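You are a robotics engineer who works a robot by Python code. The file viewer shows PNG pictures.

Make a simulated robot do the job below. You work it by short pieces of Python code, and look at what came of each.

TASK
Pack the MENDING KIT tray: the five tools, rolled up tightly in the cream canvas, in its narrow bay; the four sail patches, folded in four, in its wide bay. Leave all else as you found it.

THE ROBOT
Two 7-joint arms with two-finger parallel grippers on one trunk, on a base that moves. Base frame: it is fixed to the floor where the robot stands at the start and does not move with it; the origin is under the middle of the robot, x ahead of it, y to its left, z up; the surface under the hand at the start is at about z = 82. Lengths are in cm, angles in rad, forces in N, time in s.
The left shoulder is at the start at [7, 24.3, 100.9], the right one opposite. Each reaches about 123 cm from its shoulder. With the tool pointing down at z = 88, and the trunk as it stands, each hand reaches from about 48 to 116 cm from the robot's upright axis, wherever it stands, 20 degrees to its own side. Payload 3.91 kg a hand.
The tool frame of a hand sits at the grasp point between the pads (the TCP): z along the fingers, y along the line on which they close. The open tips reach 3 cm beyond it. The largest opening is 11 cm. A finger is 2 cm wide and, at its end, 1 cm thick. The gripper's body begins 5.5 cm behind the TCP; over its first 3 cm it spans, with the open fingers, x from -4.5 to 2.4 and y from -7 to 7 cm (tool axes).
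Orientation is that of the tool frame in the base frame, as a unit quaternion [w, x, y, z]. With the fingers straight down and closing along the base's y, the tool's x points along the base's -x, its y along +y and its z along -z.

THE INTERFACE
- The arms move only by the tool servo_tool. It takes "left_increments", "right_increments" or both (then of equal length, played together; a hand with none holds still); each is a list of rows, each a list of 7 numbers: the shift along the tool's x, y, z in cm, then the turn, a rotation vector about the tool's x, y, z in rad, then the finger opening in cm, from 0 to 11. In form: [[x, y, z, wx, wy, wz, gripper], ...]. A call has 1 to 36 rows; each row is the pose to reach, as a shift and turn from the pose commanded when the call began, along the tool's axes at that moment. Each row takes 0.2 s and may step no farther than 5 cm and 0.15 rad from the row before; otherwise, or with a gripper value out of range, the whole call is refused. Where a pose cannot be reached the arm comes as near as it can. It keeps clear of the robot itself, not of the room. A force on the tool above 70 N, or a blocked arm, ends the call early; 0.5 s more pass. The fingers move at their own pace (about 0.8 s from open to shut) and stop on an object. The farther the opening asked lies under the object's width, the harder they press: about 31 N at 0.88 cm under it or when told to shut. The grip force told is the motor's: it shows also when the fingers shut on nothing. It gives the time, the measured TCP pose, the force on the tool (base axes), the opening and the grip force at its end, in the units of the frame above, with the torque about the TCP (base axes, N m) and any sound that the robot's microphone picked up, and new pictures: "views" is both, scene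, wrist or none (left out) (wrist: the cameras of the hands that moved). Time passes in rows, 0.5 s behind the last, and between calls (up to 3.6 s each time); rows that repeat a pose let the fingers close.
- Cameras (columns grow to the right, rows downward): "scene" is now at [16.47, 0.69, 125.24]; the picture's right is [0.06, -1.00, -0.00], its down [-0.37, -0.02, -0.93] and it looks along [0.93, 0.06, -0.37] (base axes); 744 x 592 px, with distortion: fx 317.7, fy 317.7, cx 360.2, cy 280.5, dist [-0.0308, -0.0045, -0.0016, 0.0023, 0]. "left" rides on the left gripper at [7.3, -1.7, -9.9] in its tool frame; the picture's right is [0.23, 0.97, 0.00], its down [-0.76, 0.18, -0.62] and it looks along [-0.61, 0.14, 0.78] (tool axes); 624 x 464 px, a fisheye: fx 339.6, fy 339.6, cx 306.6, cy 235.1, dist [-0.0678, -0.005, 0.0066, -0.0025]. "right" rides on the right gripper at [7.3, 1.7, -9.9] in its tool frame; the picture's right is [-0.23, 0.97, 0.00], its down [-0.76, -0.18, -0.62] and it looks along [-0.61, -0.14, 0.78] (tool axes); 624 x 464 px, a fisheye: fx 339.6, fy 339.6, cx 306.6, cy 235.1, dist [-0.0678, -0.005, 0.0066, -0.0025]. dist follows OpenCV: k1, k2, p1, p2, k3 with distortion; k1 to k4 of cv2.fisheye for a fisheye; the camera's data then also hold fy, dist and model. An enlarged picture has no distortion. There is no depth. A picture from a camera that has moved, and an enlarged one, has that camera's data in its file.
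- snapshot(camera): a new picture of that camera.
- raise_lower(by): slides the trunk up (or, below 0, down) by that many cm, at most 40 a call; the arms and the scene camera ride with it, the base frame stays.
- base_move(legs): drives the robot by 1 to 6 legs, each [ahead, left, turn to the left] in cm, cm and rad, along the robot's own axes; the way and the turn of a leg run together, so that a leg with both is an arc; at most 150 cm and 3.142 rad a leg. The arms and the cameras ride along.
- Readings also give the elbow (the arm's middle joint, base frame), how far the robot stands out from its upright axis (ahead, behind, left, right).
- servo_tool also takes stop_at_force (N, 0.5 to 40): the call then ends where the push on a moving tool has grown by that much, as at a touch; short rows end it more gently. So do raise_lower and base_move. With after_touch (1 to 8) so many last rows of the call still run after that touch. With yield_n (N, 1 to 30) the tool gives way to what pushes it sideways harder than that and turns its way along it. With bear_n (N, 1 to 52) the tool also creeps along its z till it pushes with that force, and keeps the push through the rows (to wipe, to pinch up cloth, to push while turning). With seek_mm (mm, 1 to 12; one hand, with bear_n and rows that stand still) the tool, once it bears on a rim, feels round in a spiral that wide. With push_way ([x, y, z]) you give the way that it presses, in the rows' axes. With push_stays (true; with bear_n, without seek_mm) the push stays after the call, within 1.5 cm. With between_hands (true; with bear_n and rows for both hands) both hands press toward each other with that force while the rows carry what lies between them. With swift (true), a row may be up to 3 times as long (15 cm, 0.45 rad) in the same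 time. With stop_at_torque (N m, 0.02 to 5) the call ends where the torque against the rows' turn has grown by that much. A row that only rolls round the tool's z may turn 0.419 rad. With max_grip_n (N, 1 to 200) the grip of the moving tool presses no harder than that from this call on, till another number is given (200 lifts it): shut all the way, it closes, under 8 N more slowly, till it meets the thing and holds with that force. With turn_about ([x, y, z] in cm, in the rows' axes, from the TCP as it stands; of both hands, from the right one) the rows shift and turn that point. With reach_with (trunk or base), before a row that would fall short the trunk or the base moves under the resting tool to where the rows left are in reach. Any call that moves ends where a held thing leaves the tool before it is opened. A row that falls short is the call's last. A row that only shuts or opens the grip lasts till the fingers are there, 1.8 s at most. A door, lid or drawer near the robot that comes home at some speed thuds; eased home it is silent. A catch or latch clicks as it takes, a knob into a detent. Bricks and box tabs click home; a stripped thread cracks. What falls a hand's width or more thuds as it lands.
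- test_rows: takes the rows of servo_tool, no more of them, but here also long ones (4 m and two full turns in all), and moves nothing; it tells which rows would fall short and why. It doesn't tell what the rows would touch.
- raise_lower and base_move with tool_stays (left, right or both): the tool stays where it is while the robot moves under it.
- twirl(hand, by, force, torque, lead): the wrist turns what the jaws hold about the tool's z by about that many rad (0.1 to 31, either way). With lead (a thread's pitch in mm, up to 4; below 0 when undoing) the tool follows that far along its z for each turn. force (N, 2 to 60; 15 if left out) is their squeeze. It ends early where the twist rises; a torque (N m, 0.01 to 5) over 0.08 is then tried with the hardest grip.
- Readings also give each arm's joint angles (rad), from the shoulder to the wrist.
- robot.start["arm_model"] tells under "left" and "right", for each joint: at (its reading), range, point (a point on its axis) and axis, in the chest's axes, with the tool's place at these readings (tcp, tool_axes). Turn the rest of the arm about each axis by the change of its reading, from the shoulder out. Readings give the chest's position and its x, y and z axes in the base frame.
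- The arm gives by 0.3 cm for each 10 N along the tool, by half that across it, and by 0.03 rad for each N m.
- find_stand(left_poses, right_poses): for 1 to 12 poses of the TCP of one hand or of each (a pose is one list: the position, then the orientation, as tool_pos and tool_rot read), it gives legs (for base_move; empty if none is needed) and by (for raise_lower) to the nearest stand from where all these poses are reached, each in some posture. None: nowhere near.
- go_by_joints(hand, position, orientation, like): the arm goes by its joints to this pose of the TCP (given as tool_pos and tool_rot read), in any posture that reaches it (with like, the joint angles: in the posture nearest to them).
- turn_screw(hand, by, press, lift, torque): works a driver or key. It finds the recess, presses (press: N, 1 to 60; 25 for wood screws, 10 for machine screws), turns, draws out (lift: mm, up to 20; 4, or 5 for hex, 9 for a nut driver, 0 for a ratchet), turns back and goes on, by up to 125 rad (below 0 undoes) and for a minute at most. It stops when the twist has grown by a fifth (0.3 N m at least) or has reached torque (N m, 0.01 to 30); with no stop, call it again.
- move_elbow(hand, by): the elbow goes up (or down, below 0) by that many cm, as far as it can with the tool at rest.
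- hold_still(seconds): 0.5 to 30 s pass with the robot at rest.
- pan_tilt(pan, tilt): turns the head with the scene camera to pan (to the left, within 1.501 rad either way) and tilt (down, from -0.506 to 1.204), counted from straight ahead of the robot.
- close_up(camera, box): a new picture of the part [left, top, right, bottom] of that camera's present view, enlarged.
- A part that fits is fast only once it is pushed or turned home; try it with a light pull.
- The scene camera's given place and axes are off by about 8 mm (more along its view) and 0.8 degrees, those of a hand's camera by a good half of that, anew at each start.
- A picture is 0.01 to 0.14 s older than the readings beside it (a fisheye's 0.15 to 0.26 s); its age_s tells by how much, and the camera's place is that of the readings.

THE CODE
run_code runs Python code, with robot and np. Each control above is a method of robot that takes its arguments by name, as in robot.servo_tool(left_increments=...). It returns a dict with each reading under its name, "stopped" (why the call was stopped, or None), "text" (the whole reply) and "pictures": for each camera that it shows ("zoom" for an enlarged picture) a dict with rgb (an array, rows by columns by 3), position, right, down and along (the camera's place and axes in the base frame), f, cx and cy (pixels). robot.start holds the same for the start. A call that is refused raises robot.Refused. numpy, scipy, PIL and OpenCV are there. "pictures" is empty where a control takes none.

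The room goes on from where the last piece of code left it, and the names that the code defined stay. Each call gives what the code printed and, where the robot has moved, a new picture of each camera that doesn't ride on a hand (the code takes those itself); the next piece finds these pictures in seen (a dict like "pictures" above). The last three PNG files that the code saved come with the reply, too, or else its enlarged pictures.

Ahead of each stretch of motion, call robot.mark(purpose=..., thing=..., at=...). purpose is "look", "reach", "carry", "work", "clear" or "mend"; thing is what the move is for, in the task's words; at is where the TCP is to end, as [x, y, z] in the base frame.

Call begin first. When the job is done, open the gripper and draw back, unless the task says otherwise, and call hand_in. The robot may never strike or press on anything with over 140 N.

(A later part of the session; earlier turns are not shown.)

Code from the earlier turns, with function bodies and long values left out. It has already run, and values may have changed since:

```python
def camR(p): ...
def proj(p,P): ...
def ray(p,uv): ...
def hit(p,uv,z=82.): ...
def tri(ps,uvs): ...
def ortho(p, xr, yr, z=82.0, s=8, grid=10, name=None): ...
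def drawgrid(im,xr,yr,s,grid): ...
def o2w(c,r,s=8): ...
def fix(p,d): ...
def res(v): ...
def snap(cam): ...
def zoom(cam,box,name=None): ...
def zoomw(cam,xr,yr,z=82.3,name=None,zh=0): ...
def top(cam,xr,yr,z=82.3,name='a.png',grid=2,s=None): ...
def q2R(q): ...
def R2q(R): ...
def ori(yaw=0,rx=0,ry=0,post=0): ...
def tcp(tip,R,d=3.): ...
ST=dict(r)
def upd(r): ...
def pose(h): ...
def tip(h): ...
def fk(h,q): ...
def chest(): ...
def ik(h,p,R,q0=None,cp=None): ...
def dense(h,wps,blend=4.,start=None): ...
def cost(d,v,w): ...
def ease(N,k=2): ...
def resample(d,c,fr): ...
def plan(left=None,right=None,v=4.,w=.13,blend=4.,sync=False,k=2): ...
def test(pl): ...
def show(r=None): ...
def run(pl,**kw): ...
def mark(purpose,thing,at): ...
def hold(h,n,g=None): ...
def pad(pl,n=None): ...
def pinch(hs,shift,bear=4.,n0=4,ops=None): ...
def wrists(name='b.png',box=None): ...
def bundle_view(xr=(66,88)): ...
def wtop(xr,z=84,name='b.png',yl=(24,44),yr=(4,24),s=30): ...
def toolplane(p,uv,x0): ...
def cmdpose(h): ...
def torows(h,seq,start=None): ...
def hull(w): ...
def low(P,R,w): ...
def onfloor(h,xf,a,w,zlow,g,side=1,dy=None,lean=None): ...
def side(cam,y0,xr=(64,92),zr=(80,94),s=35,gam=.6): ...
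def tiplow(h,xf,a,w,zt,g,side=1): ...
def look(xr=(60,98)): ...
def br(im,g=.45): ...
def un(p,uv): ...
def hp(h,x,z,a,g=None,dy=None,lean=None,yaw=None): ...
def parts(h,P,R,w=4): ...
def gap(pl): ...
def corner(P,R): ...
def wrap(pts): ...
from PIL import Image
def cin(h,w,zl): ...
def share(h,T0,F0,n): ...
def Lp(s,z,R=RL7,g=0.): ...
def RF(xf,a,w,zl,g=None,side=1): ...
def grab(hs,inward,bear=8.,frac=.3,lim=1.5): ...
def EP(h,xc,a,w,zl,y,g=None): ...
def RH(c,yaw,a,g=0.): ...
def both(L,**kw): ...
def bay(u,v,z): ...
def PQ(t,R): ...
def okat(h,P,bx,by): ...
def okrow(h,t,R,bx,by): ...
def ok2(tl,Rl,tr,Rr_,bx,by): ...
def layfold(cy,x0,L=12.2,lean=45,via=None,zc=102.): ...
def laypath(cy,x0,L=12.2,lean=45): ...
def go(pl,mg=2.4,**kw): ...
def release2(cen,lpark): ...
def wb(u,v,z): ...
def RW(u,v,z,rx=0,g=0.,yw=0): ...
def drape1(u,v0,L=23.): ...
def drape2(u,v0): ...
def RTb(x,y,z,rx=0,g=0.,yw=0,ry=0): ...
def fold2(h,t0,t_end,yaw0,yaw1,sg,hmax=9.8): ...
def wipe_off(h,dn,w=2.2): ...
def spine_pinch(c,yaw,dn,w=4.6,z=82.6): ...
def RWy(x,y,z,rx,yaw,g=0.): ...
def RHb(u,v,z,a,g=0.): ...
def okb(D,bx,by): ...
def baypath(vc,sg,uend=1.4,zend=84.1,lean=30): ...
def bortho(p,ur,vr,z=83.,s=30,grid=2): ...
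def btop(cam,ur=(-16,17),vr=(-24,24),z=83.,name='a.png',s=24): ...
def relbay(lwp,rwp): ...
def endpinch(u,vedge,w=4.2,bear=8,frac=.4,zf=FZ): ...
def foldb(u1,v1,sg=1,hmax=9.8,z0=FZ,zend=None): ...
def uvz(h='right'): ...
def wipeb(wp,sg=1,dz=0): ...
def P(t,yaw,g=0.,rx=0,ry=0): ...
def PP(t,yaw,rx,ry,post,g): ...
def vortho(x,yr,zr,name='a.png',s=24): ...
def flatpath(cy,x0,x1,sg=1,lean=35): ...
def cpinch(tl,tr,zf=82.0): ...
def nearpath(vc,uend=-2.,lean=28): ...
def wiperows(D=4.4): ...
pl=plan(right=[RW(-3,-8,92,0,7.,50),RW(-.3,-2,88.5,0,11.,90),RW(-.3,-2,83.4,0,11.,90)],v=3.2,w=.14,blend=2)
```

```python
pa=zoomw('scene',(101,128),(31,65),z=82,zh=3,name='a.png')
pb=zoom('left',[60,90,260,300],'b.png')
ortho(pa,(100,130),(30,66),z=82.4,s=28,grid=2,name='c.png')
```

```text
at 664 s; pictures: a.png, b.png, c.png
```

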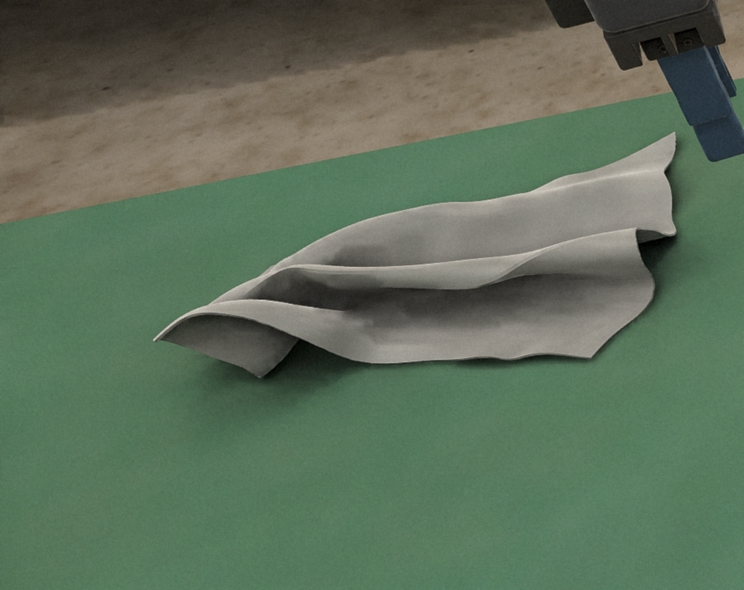

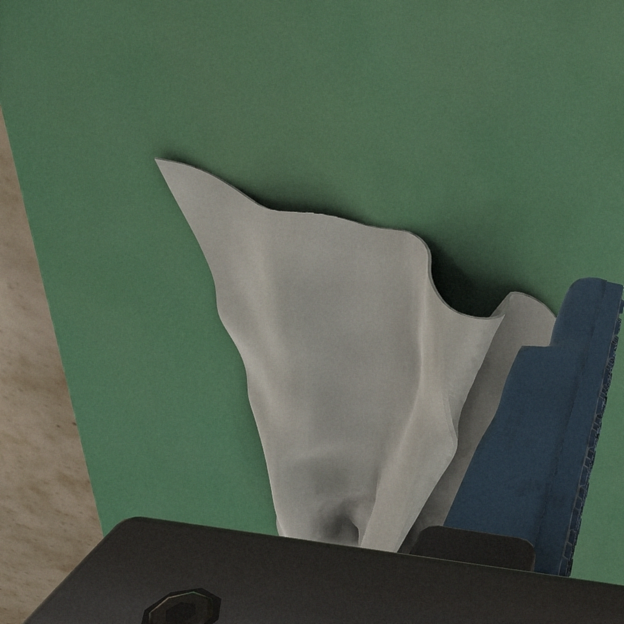

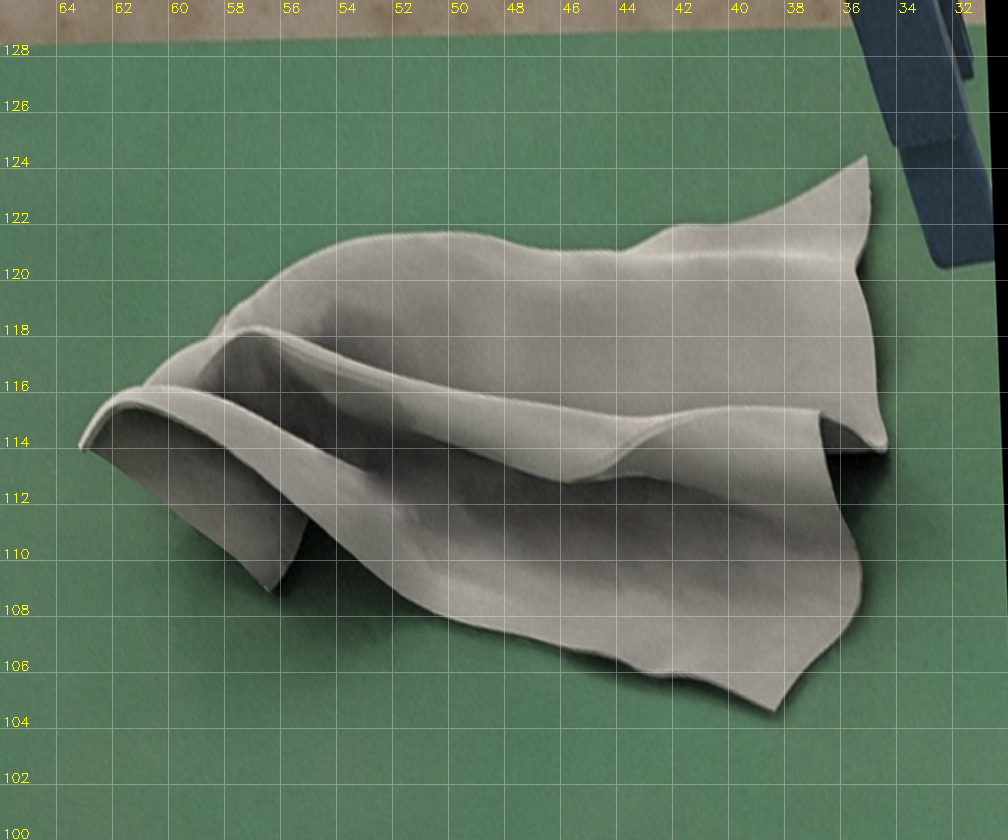

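```python
mark('reach','grey sail patch: two corners',[107.4,40.3,85.5])
pl=plan(right=[RW(-.3,-8.1,83.4,0,11.,90),RW(-.3,-6.5,85,0,11.,90),RW(0,-3,93,0,9.,80),P([101,15,95],-160,4.),P([106.5,38,90],-200,4.),P([107.4,40.3,86.5],-205,4.)],
        left=[P([116,33,100],55,4.),P([126,38,95],8,4.,0,6)],v=4.5,w=.14,blend=1.5)
r=go(pad(pl))
ia=ortho(snap('left'),(112,128),(30,46),z=82.3,s=34,grid=2); ib=ortho(snap('right'),(100,116),(32,48),z=82.3,s=34,grid=2)
Image.fromarray(np.hstack([ia,ib])).save('a.png'); wrists('b.png')
```

```text
rows 20 gap 3.6 every row is in reach
t 668.9 l tip [125.94  38.27  94.99] open 4.03 grip 0.0 F [-0.6, 0.0, 0.3] | r tip [107.37  40.45  86.38] open 4.00 grip 0.2 F [-0.2, -0.2, 0.7] stopped: None
    ["left joints allow a turn about the tool's z of: [0.175, -5.76]", "right joints allow a turn about the tool's z of: [1.571, -4.363]"]
at 669 s; pictures: scene, a.png, b.png
```

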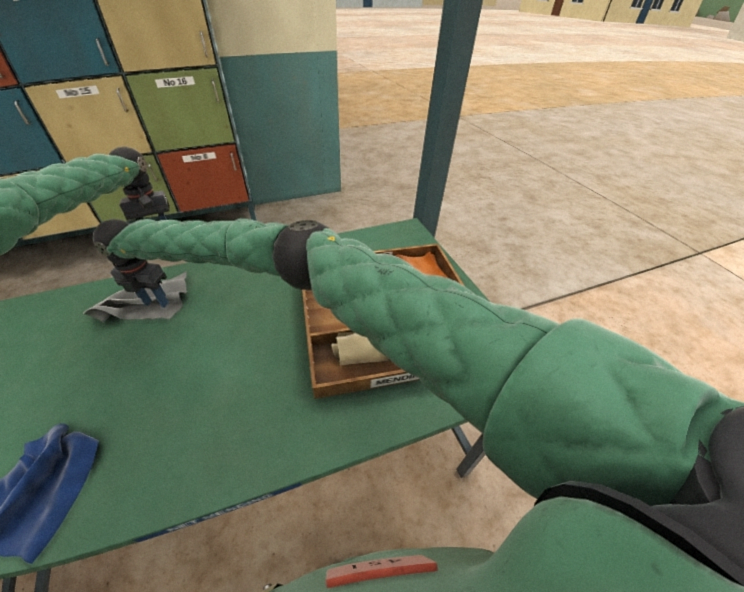

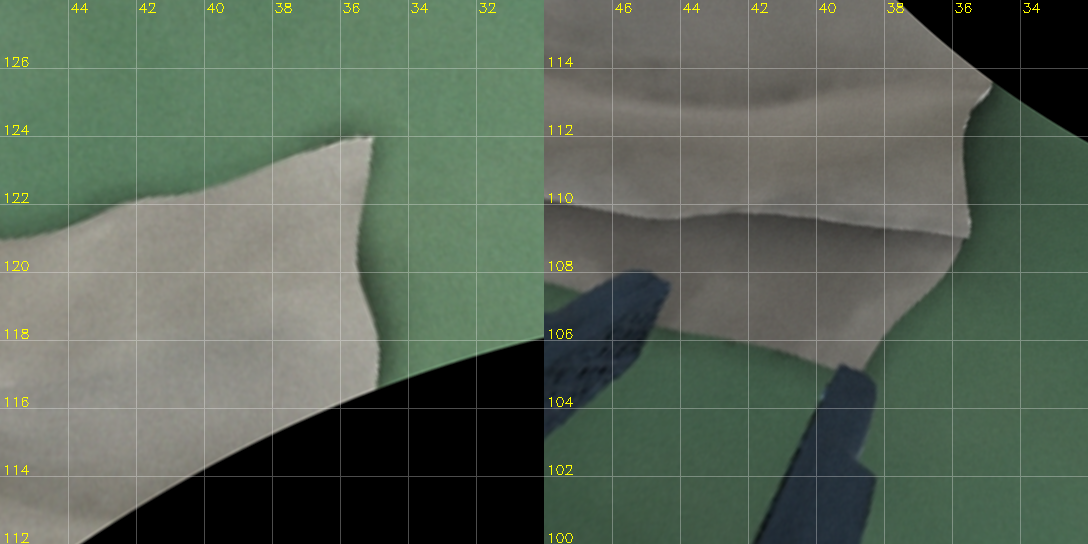

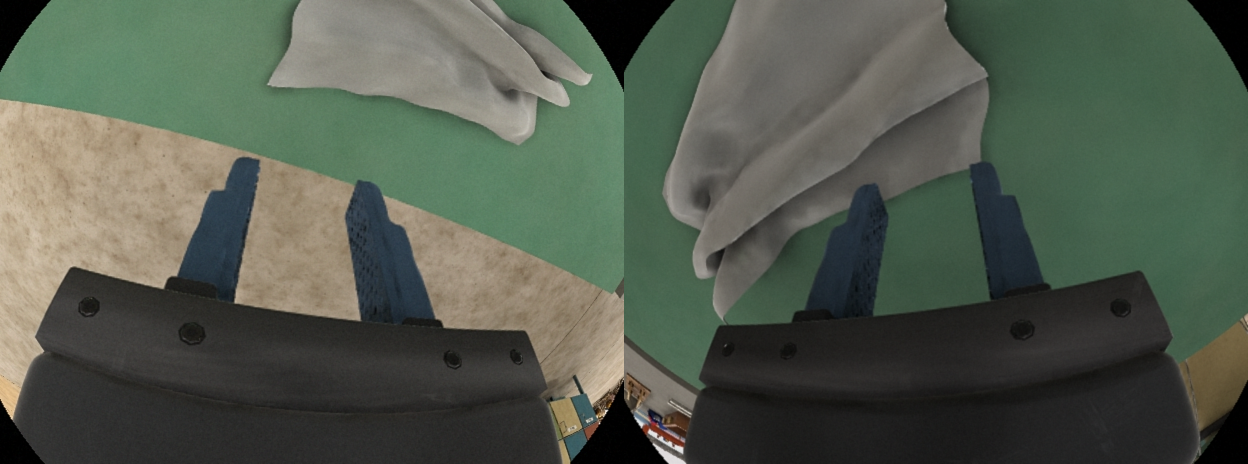

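```python
dP=np.array([np.sin(np.radians(25)),np.cos(np.radians(25)),0])
pl=plan(right=[P([107.6,40.4,84],-205,4.),P([107.6,40.4,82.65],-205,4.)],v=1.8,blend=1)
go(pad(pl,len(pl['right'])+1))
r=grab(['right'],{'right':dP},bear=8,frac=.25)
print(ST['right_opening'])
if 0.15<ST['right_opening']<.36:
    r=go(pad(plan(right=[P([106,40,84.5],-198),P([100,39.5,84.5],-182)],left=[P([123,38,90],8,4.,0,3),P([121.3,38.3,87],8,4.)],v=2.2,blend=2,sync=True)))
ia=ortho(snap('left'),(112,128),(30,46),z=82.3,s=34,grid=2); ib=ortho(snap('right'),(96,112),(32,48),z=82.3,s=34,grid=2)
Image.fromarray(np.hstack([ia,ib])).save('a.png'); wrists('b.png')
```

```text
rows 6 gap 6.3 every row is in reach
t 670.1 l tip [125.97  38.24  94.98] open 4.03 grip 0.1 F [-0.5, -0.1, 0.2] | r tip [107.69  40.38  82.7 ] open 4.00 grip 0.1 F [-0.2, -0.3, 0.3] stopped: None
    ["right joints allow a turn about the tool's z of: [1.571, -4.189]"]
t 671.1 l tip [125.91  38.23  95.05] open 4.03 grip 0.1 F [-0.4, 0.1, 0.4] | r tip [107.64  40.43  82.17] open 4.00 grip 0.5 F [-1.2, -1.1, 7.7] stopped: None
    ['left_mean force: [-0.53, -0.07, 0.27]', 'right_mean force: [-0.28, -0.42, 2.9]', "right joints allow a turn about the tool's z of: [1.745, -4.189]"]
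{'right': (-1.32, array([-1. , -0.8,  7.4]))}
t 673.1 l tip [125.94  38.23  94.98] open 4.03 grip 0.0 F [-0.5, -0.3, 0.2] | r tip [108.01  41.29  82.17] open 0.39 grip 3.9 F [0.7, -1.4, 8.2] stopped: None
    ['left_mean force: [-0.42, -0.05, 0.29]', 'right_mean force: [0.02, -1.95, 7.89]', "right joints allow a turn about the tool's z of: [1.571, -4.189]"]
0.39
at 673 s; pictures: scene, a.png, b.png
```

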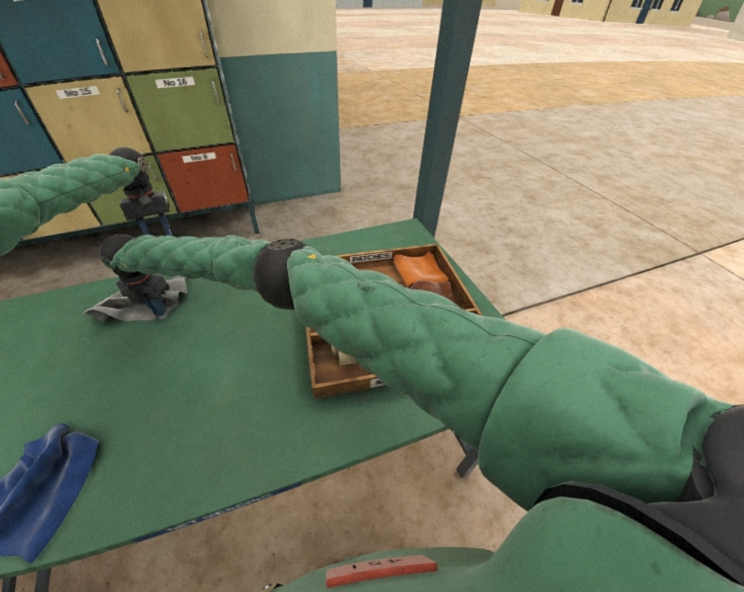

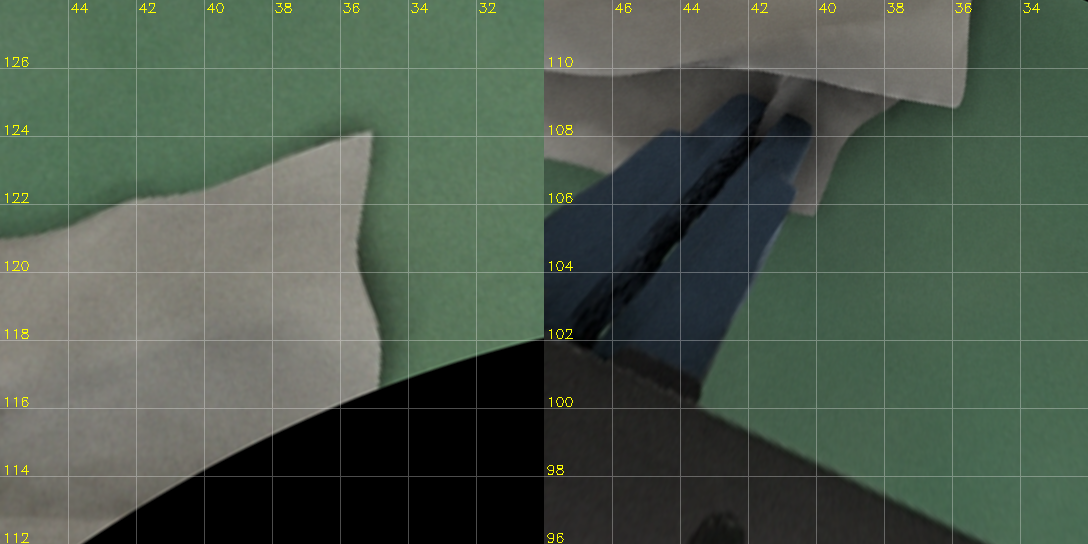

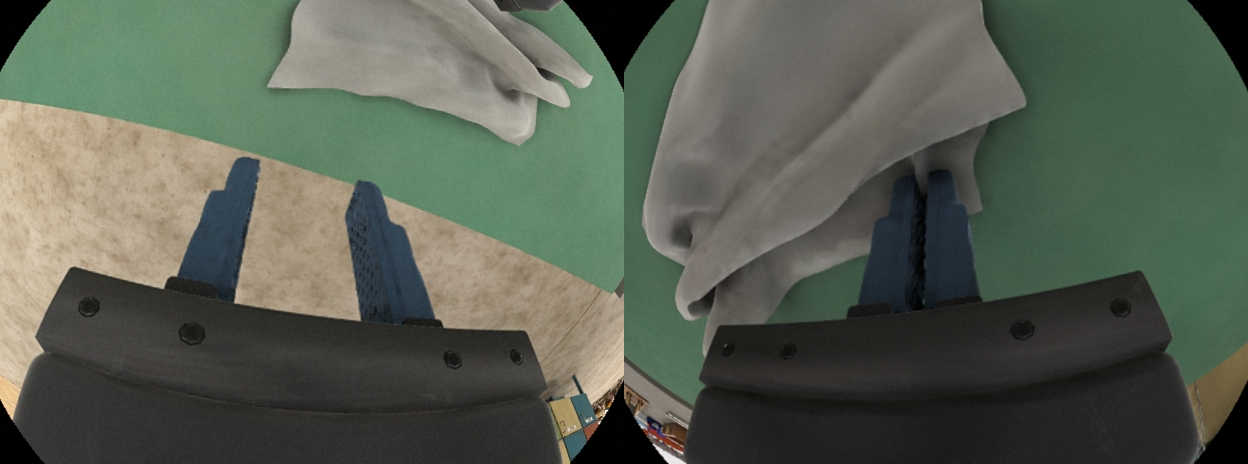

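```python
r=go(pad(plan(right=[P([106,41,84.5],-198),P([99.8,40.5,84.5],-180)],left=[P([123,38,90],8,4.,0,3),P([121,38.3,87],8,4.)],v=2.2,blend=2,sync=True)))
ia=ortho(snap('left'),(112,128),(30,46),z=82.3,s=34,grid=2); ib=ortho(snap('right'),(96,112),(32,48),z=82.3,s=34,grid=2)
Image.fromarray(np.hstack([ia,ib])).save('a.png'); wrists('b.png')
```

```text
rows 8 gap 2.1 every row is in reach
Traceback (most recent call last):
  File "code186", line 1, in <module>
    r=go(pad(plan(right=[P([106,41,84.5],-198),P([99.8,40.5,84.5],-180)],left=[P([123,38,90],8,4.,0,3),P([121,38.3,87],8,4.)],v=2.2,blend=2,sync=True)))
  File "code126", line 6, in go
    if not t.startswith('every row') or g<mg: raise RuntimeError('not run')
                                              ^^^^^^^^^^^^^^^^^^^^^^^^^^^^^
RuntimeError: not run
at 673 s; pictures: scene
```

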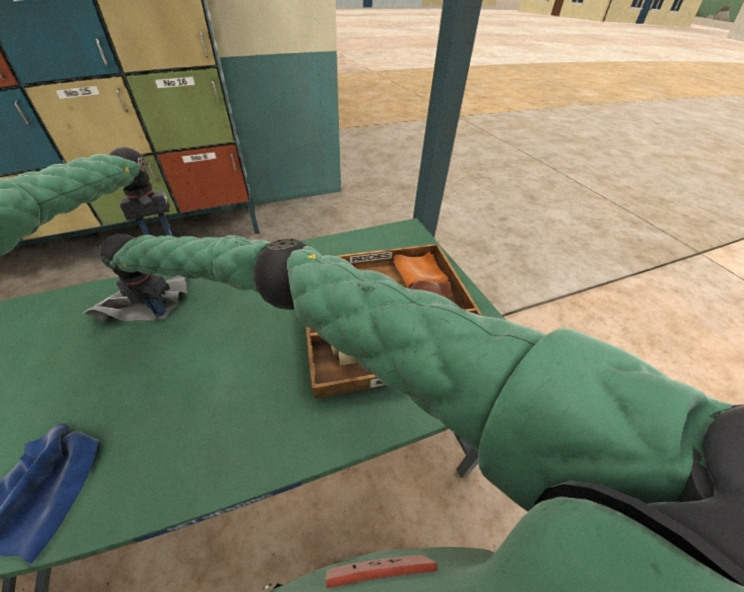

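```python
r=go(pad(plan(right=[P([103,41,84.5],-190),P([99.5,40.8,84.5],-180)],left=[P([125,38,92],8,4.,0,5),P([121.2,38.3,87],8,4.)],v=2.2,blend=2,sync=True)))
ia=ortho(snap('left'),(112,128),(30,46),z=82.3,s=34,grid=2); ib=ortho(snap('right'),(96,112),(32,48),z=82.3,s=34,grid=2)
Image.fromarray(np.hstack([ia,ib])).save('a.png'); wrists('b.png')
```

```text
rows 8 gap 3.8 every row is in reach
t 675.8 l tip [121.25  38.31  86.97] open 4.03 grip 0.1 F [-0.5, -0.3, 0.4] | r tip [99.56 40.56 84.38] open 0.26 grip 30.6 F [0.3, 0.2, 0.3] stopped: None
    ["left joints allow a turn about the tool's z of: [0.349, -5.585]", "right joints allow a turn about the tool's z of: [1.92, -4.189]"]
at 676 s; pictures: scene, a.png, b.png
```

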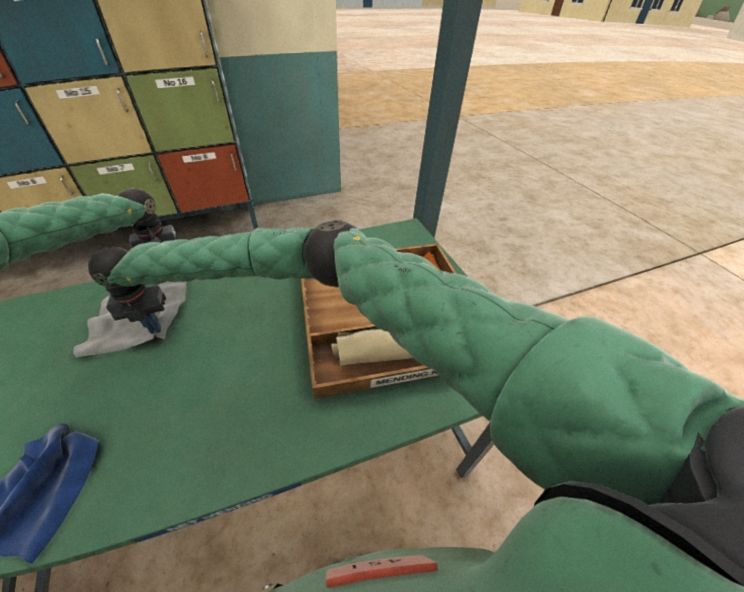

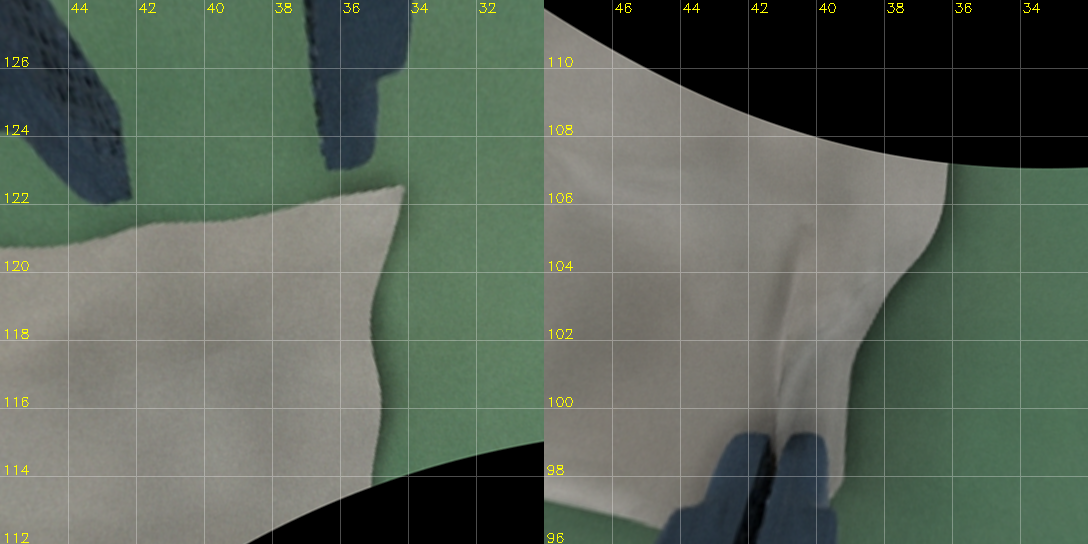

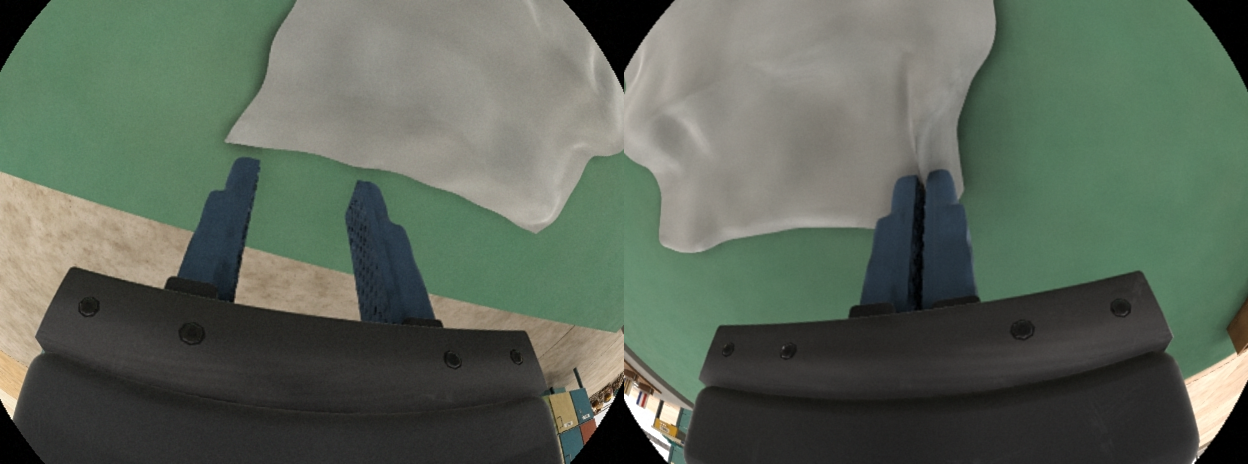

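```python
pl=plan(left=[P([120.2,37.9,84.2],8,4.),P([120.2,37.9,82.65],8,4.)],v=1.8,blend=1)
go(pad(pl,len(pl['left'])+1))
r=grab(['left'],{'left':np.array([-np.sin(np.radians(8)),np.cos(np.radians(8)),0])},bear=8,frac=.25)
wrists('b.png')
```

```text
rows 6 gap 2.8 every row is in reach
t 678.1 l tip [120.17  37.79  82.76] open 4.03 grip 0.1 F [-0.6, -0.3, 0.7] | r tip [99.54 40.56 84.38] open 0.26 grip 31.4 F [0.1, 0.1, 0.3] stopped: None
    ["left joints allow a turn about the tool's z of: [0.349, -5.585]"]
t 679.1 l tip [120.19  37.72  82.18] open 4.03 grip 0.0 F [-1.4, 0.0, 7.2] | r tip [99.5  40.55 84.44] open 0.26 grip 31.1 F [0.0, -0.1, 0.2] stopped: None
    ['left_mean force: [-1.07, -0.01, 2.93]', 'right_mean force: [0.09, 0.05, 0.13]', "left joints allow a turn about the tool's z of: [0.175, -5.585]"]
{'left': (-0.26, array([-0.8,  0.3,  6.5]))}
t 681.1 l tip [120.11  38.6   82.17] open 0.31 grip 7.1 F [-0.3, -2.2, 8.9] | r tip [99.54 40.55 84.39] open 0.26 grip 30.5 F [-0.1, 0.1, 0.3] stopped: None
    ['left_mean force: [-0.59, -2.09, 8.42]', 'right_mean force: [0.08, 0.04, 0.35]', "left joints allow a turn about the tool's z of: [0.349, -5.585]"]
at 681 s; pictures: scene, b.png
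```

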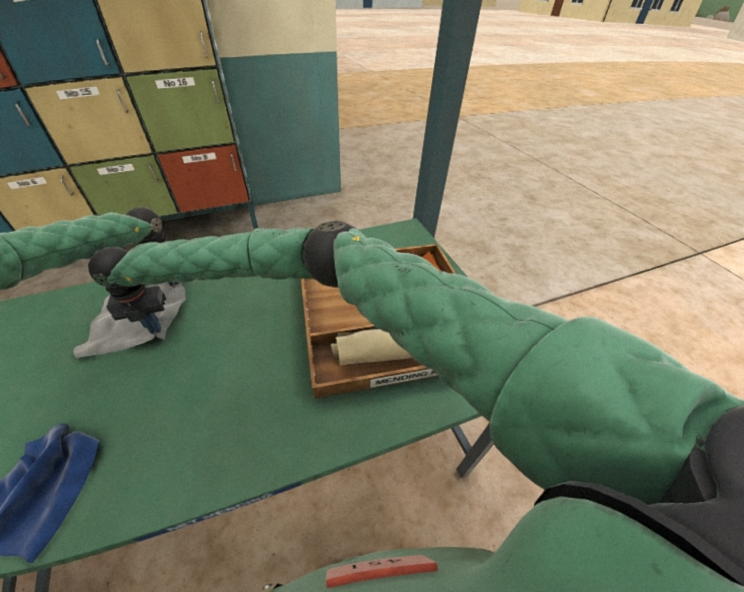

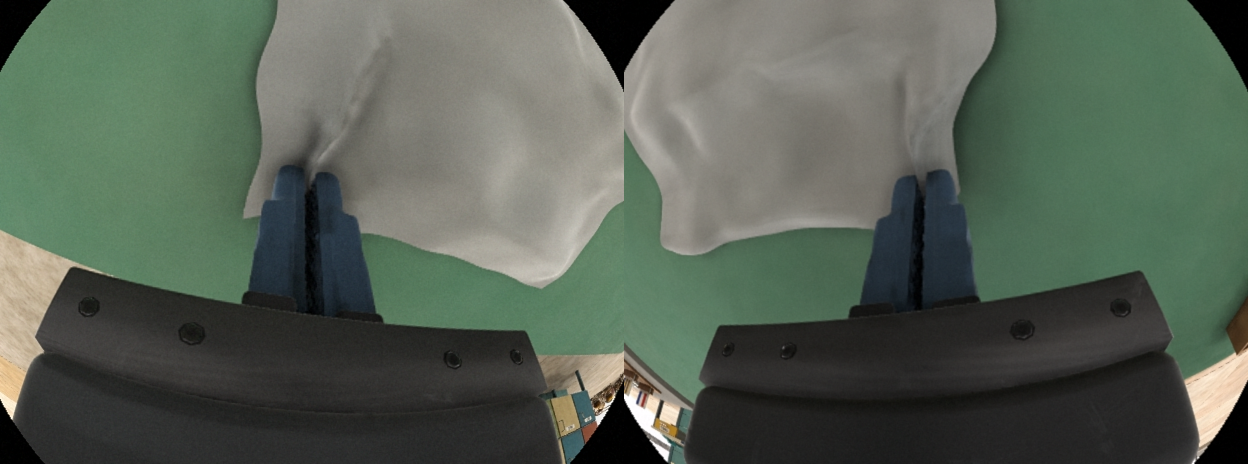

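```python
mark('work','grey sail patch: spread it out',[74,12,115])
SP=11.0; a=RH([109,38,94],-88,0); SP=11.7; b=RH([100,33,110],-60,0); SP=11.95
r=go(both([a,b,RH([86,27,113],-22,0),RH([74,24,112],0,0)],v=3.4,w=.13,blend=5,k=3))
vortho(74,(4,44),(80,118)); wrists('b.png')
```

```text
rows 24 gap 2.9 every row is in reach
t 686.4 l tip [ 73.72  35.76 111.85] open 0.31 grip 7.2 F [-0.4, -2.9, 0.4] | r tip [ 74.09  11.97 112.07] open 0.26 grip 31.5 F [0.1, 2.6, -0.1] stopped: None
    ["left joints allow a turn about the tool's z of: [2.618, -3.316]", "right joints allow a turn about the tool's z of: [2.793, -2.967]"]
at 689 s; pictures: scene, a.png, b.png
```

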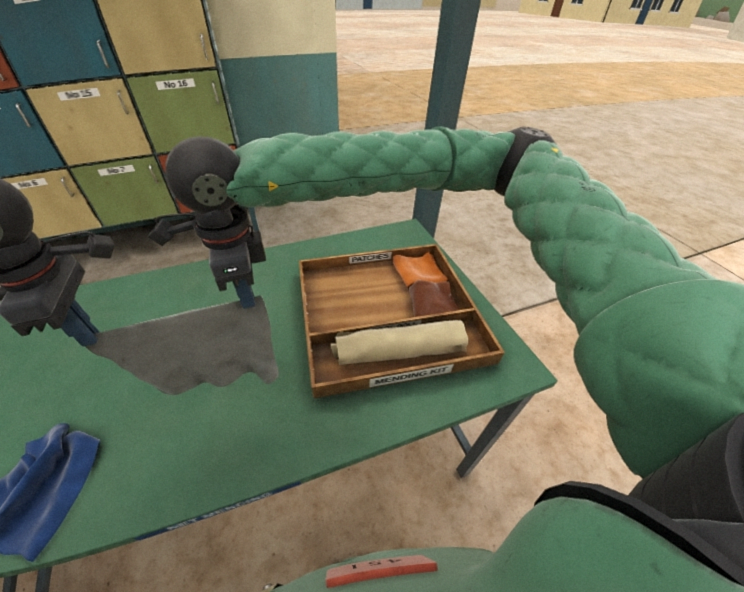

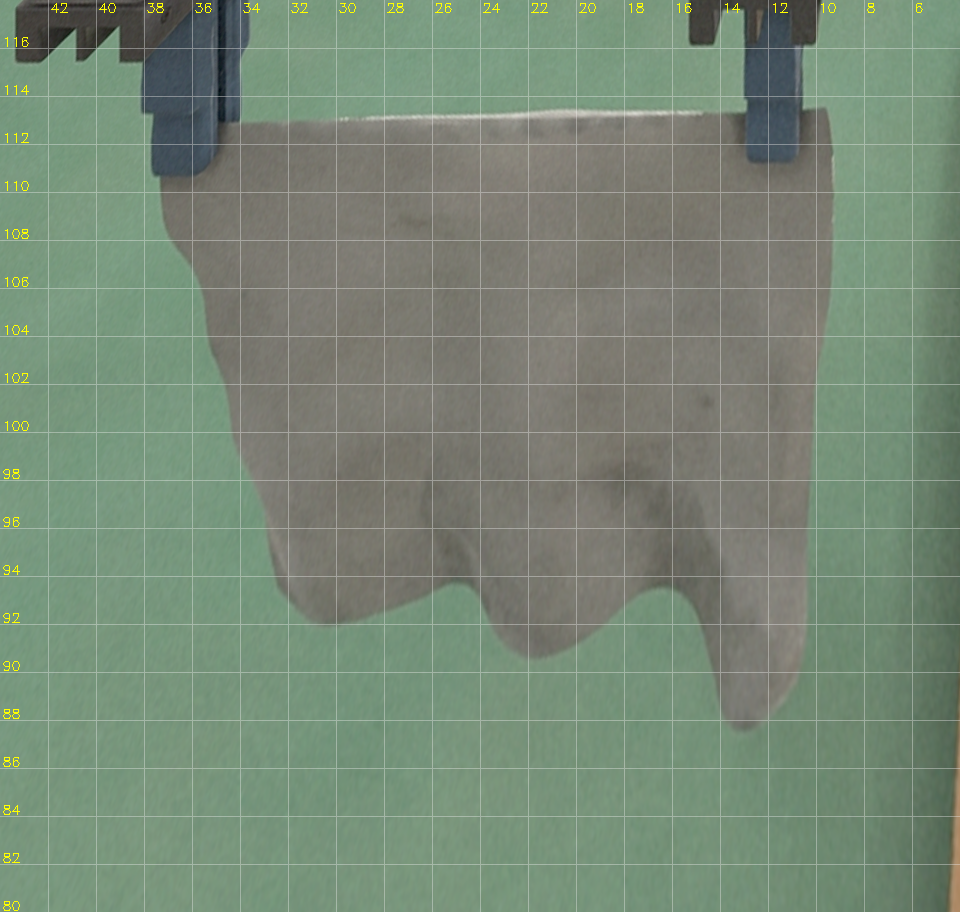

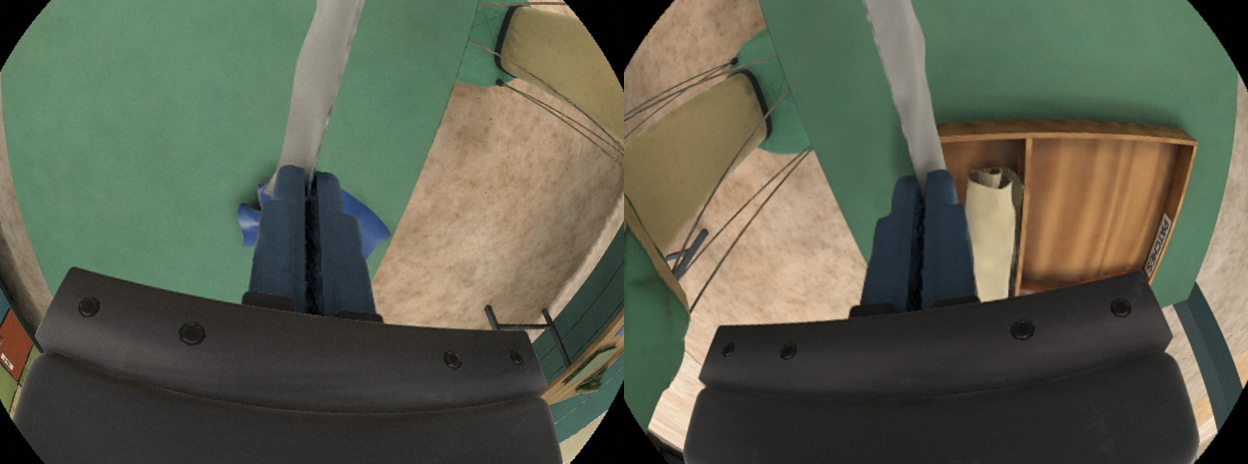

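```python
SP=11.8
mark('work','grey sail patch: lay it flat',[110,12,86])
cy=24
pl=both([RH([71,cy,108],0,0),RH([76,cy,103.5],0,4),RH([86,cy,98],0,12),RH([101,cy,90.5],0,22),RH([107.5,cy,85.8],0,31),RH([110,cy,83.5],0,35)],v=2.6,w=.1,blend=3,k=3)
r=go(pl)
top('scene',(78,116),(5,43),name='a.png'); wrists('b.png')
```

```text
rows 24 gap 5.6 every row is in reach
t 694.2 l tip [110.01  35.95  83.48] open 0.31 grip 6.8 F [-0.2, -0.2, 0.5] | r tip [110.55  12.23  83.68] open 0.26 grip 30.5 F [-0.2, 1.1, 0.5] stopped: None
    ["left joints allow a turn about the tool's z of: [1.745, -4.363]", "right joints allow a turn about the tool's z of: [0.349, -1.745]"]
a.png scale 23.68 top x 116 left y 43
at 694 s; pictures: scene, a.png, b.png
```

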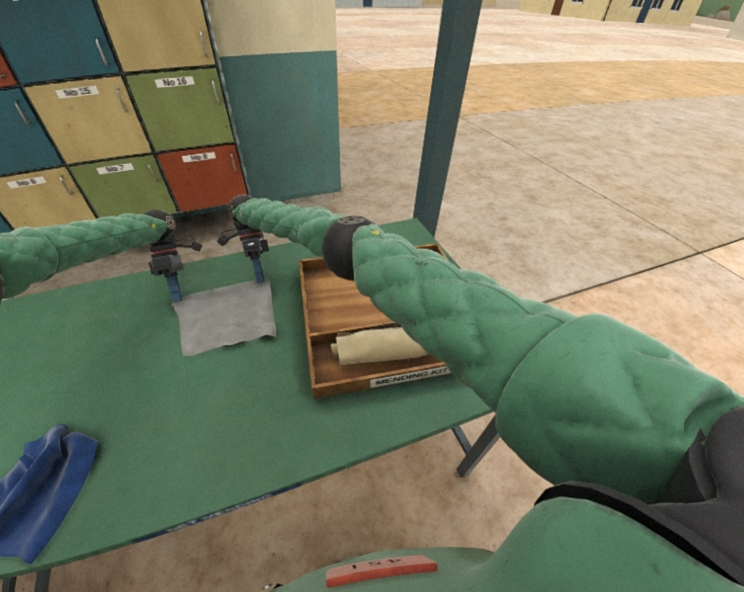

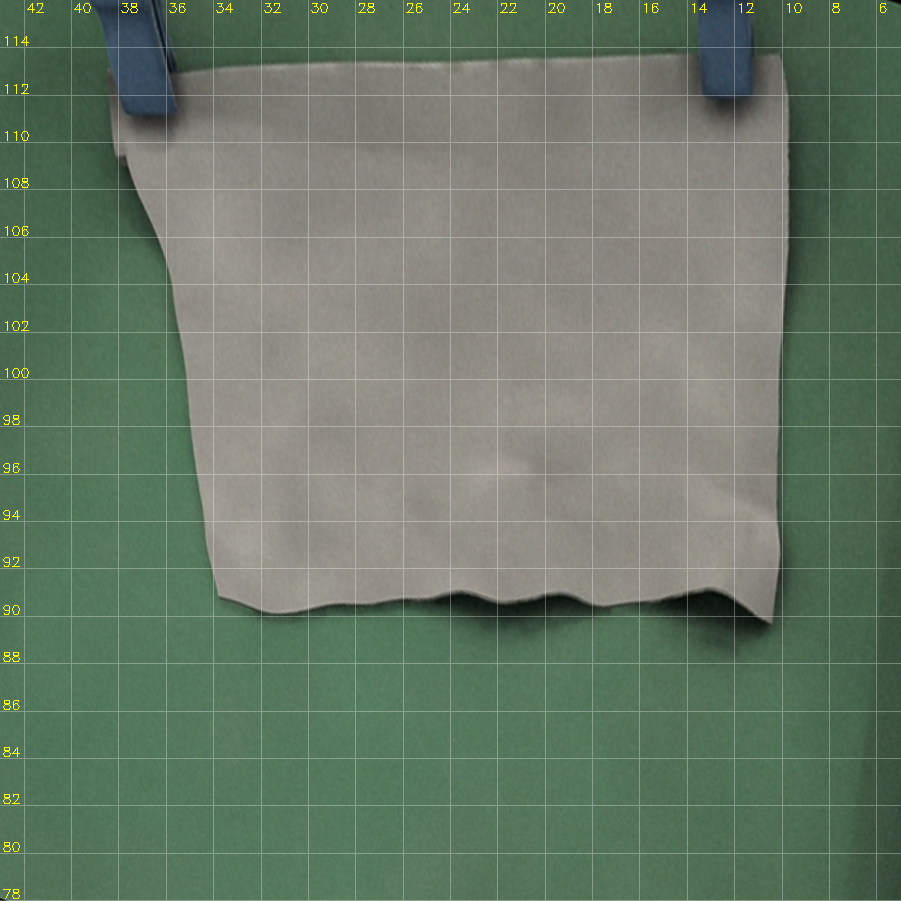

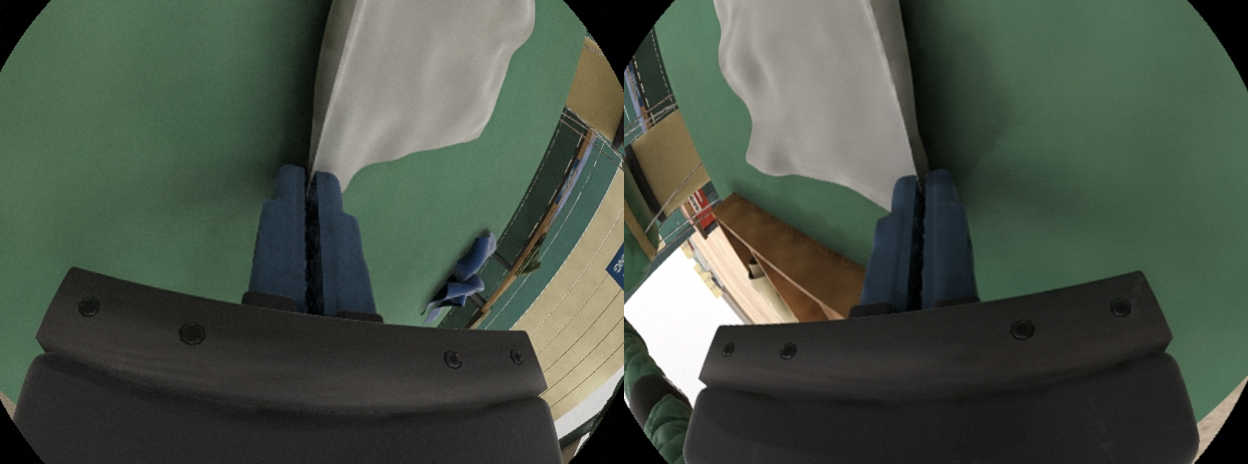

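```python
mark('reach','grey sail patch: centre line',[102,12,85])
out={}
for h,sg,fin in (('left',1,[102,34,87.8]),('right',-1,[102,12,87.8])):
    t=tip(h).copy(); t[0]=110.2
    first=[P(t+[dx,0,dz],sg*90,g,0,a) for dx,dz,g,a in [(.1,0,1.3,30),(.4,0,2.4,24),(.7,.1,3.6,18),(.9,.6,4.,14)]]
    out[h]=first[:-1]+plan(**{h:[first[-1],P(t+[1.2,0,4.5],sg*90,4.,0,10),P(fin,sg*90,4.)]},v=3,w=.13,blend=2)[h][0:]
# start the planned part from the last of the first rows
for h,sg,fin in (('left',1,[102,34,87.8]),('right',-1,[102,12,87.8])):
    t=tip(h).copy(); t[0]=110.2; f=np.array(fin)
    out[h]=[P(t+[dx,0,dz],sg*90,g,0,a) for dx,dz,g,a in [(.1,0,1.3,30),(.4,0,2.4,24),(.7,.1,3.6,18),(.9,.7,4.,14),(1.1,2.6,4.,11),(.3,4.6,4.,8)]]
    e=t+[.3,0,4.6]; out[h]+=[P(e+(f-e)*k+[0,0,.6*np.sin(k*np.pi)],sg*90,4.,0,8*(1-k)) for k in (.3,.62,.88,1.)]
r=go(out)
top('scene',(82,120),(5,43),name='a.png')
wtop((84,120),z=82.3,name='b.png',yl=(23,41),yr=(5,23),s=25); wrists('c.png')
```

```text
rows 10 gap 4.0 every row is in reach
t 697.0 l tip [102.06  34.03  87.72] open 4.00 grip 0.0 F [-0.5, -0.3, 0.7] | r tip [101.67  11.94  87.72] open 3.98 grip 0.1 F [0.6, -0.3, 0.2] stopped: None
    ["left joints allow a turn about the tool's z of: [2.269, -3.665]", "right joints allow a turn about the tool's z of: [3.491, -2.443]"]
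a.png scale 23.68 top x 120 left y 43
at 697 s; pictures: scene, a.png, b.png, c.png
```

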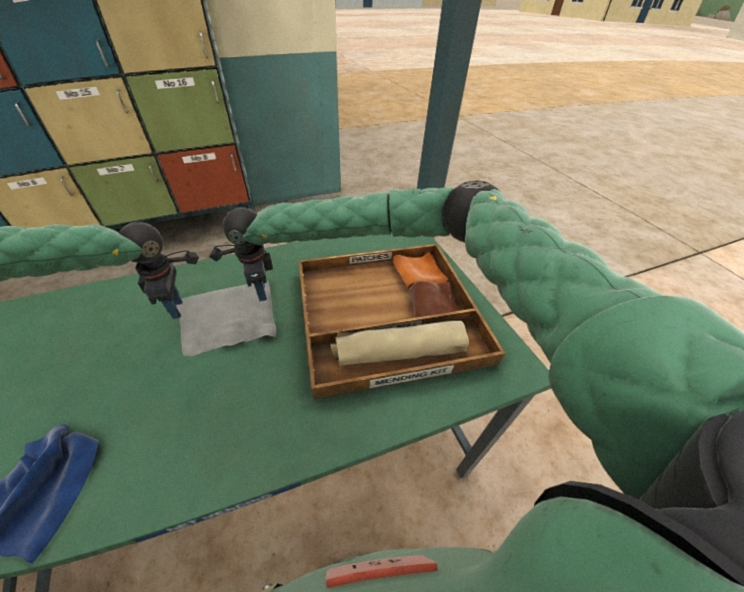

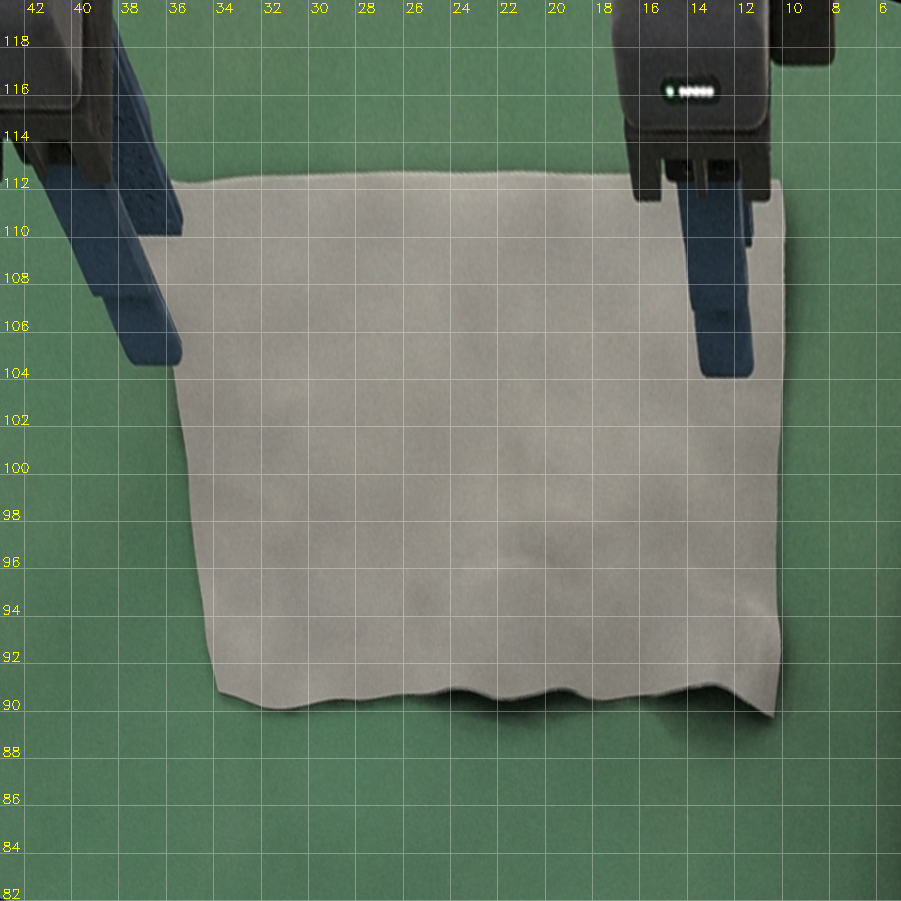

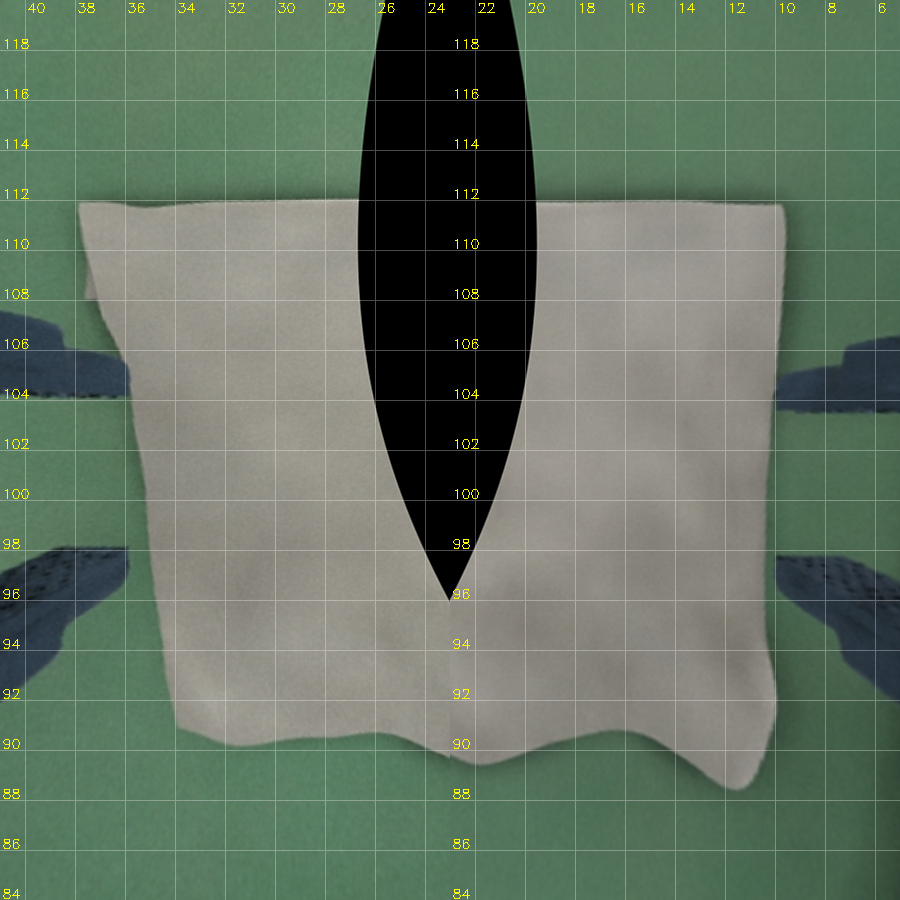

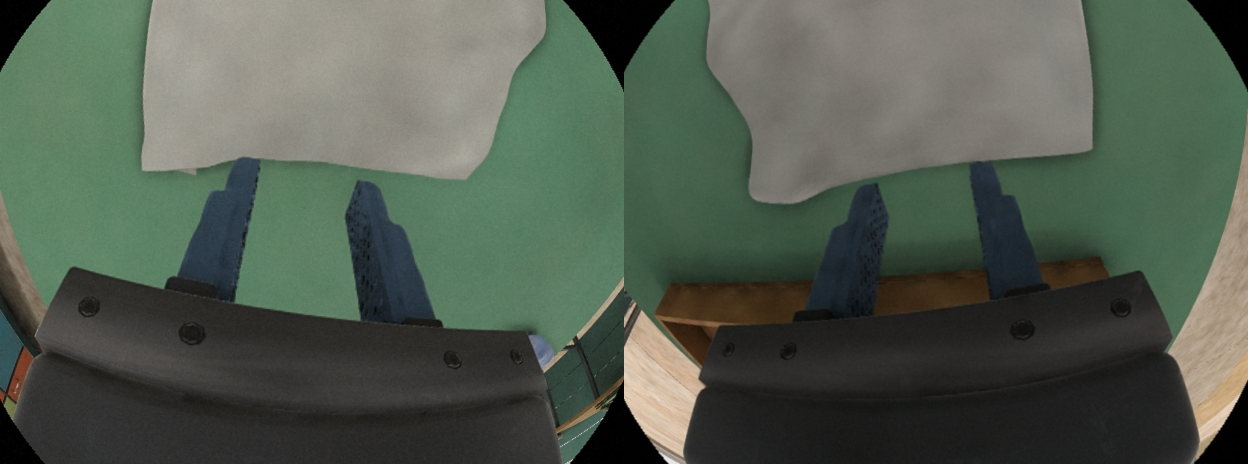

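```python
zoomw('left',(86,114),(28,40),z=82,zh=2,name='a.png'); zoomw('scene',(86,98),(8,38),z=82,zh=2,name='b.png'); zoomw('right',(85,100),(7,22),z=82,zh=2,name='c.png')
```

```text
at 697 s; pictures: a.png, b.png, c.png
```

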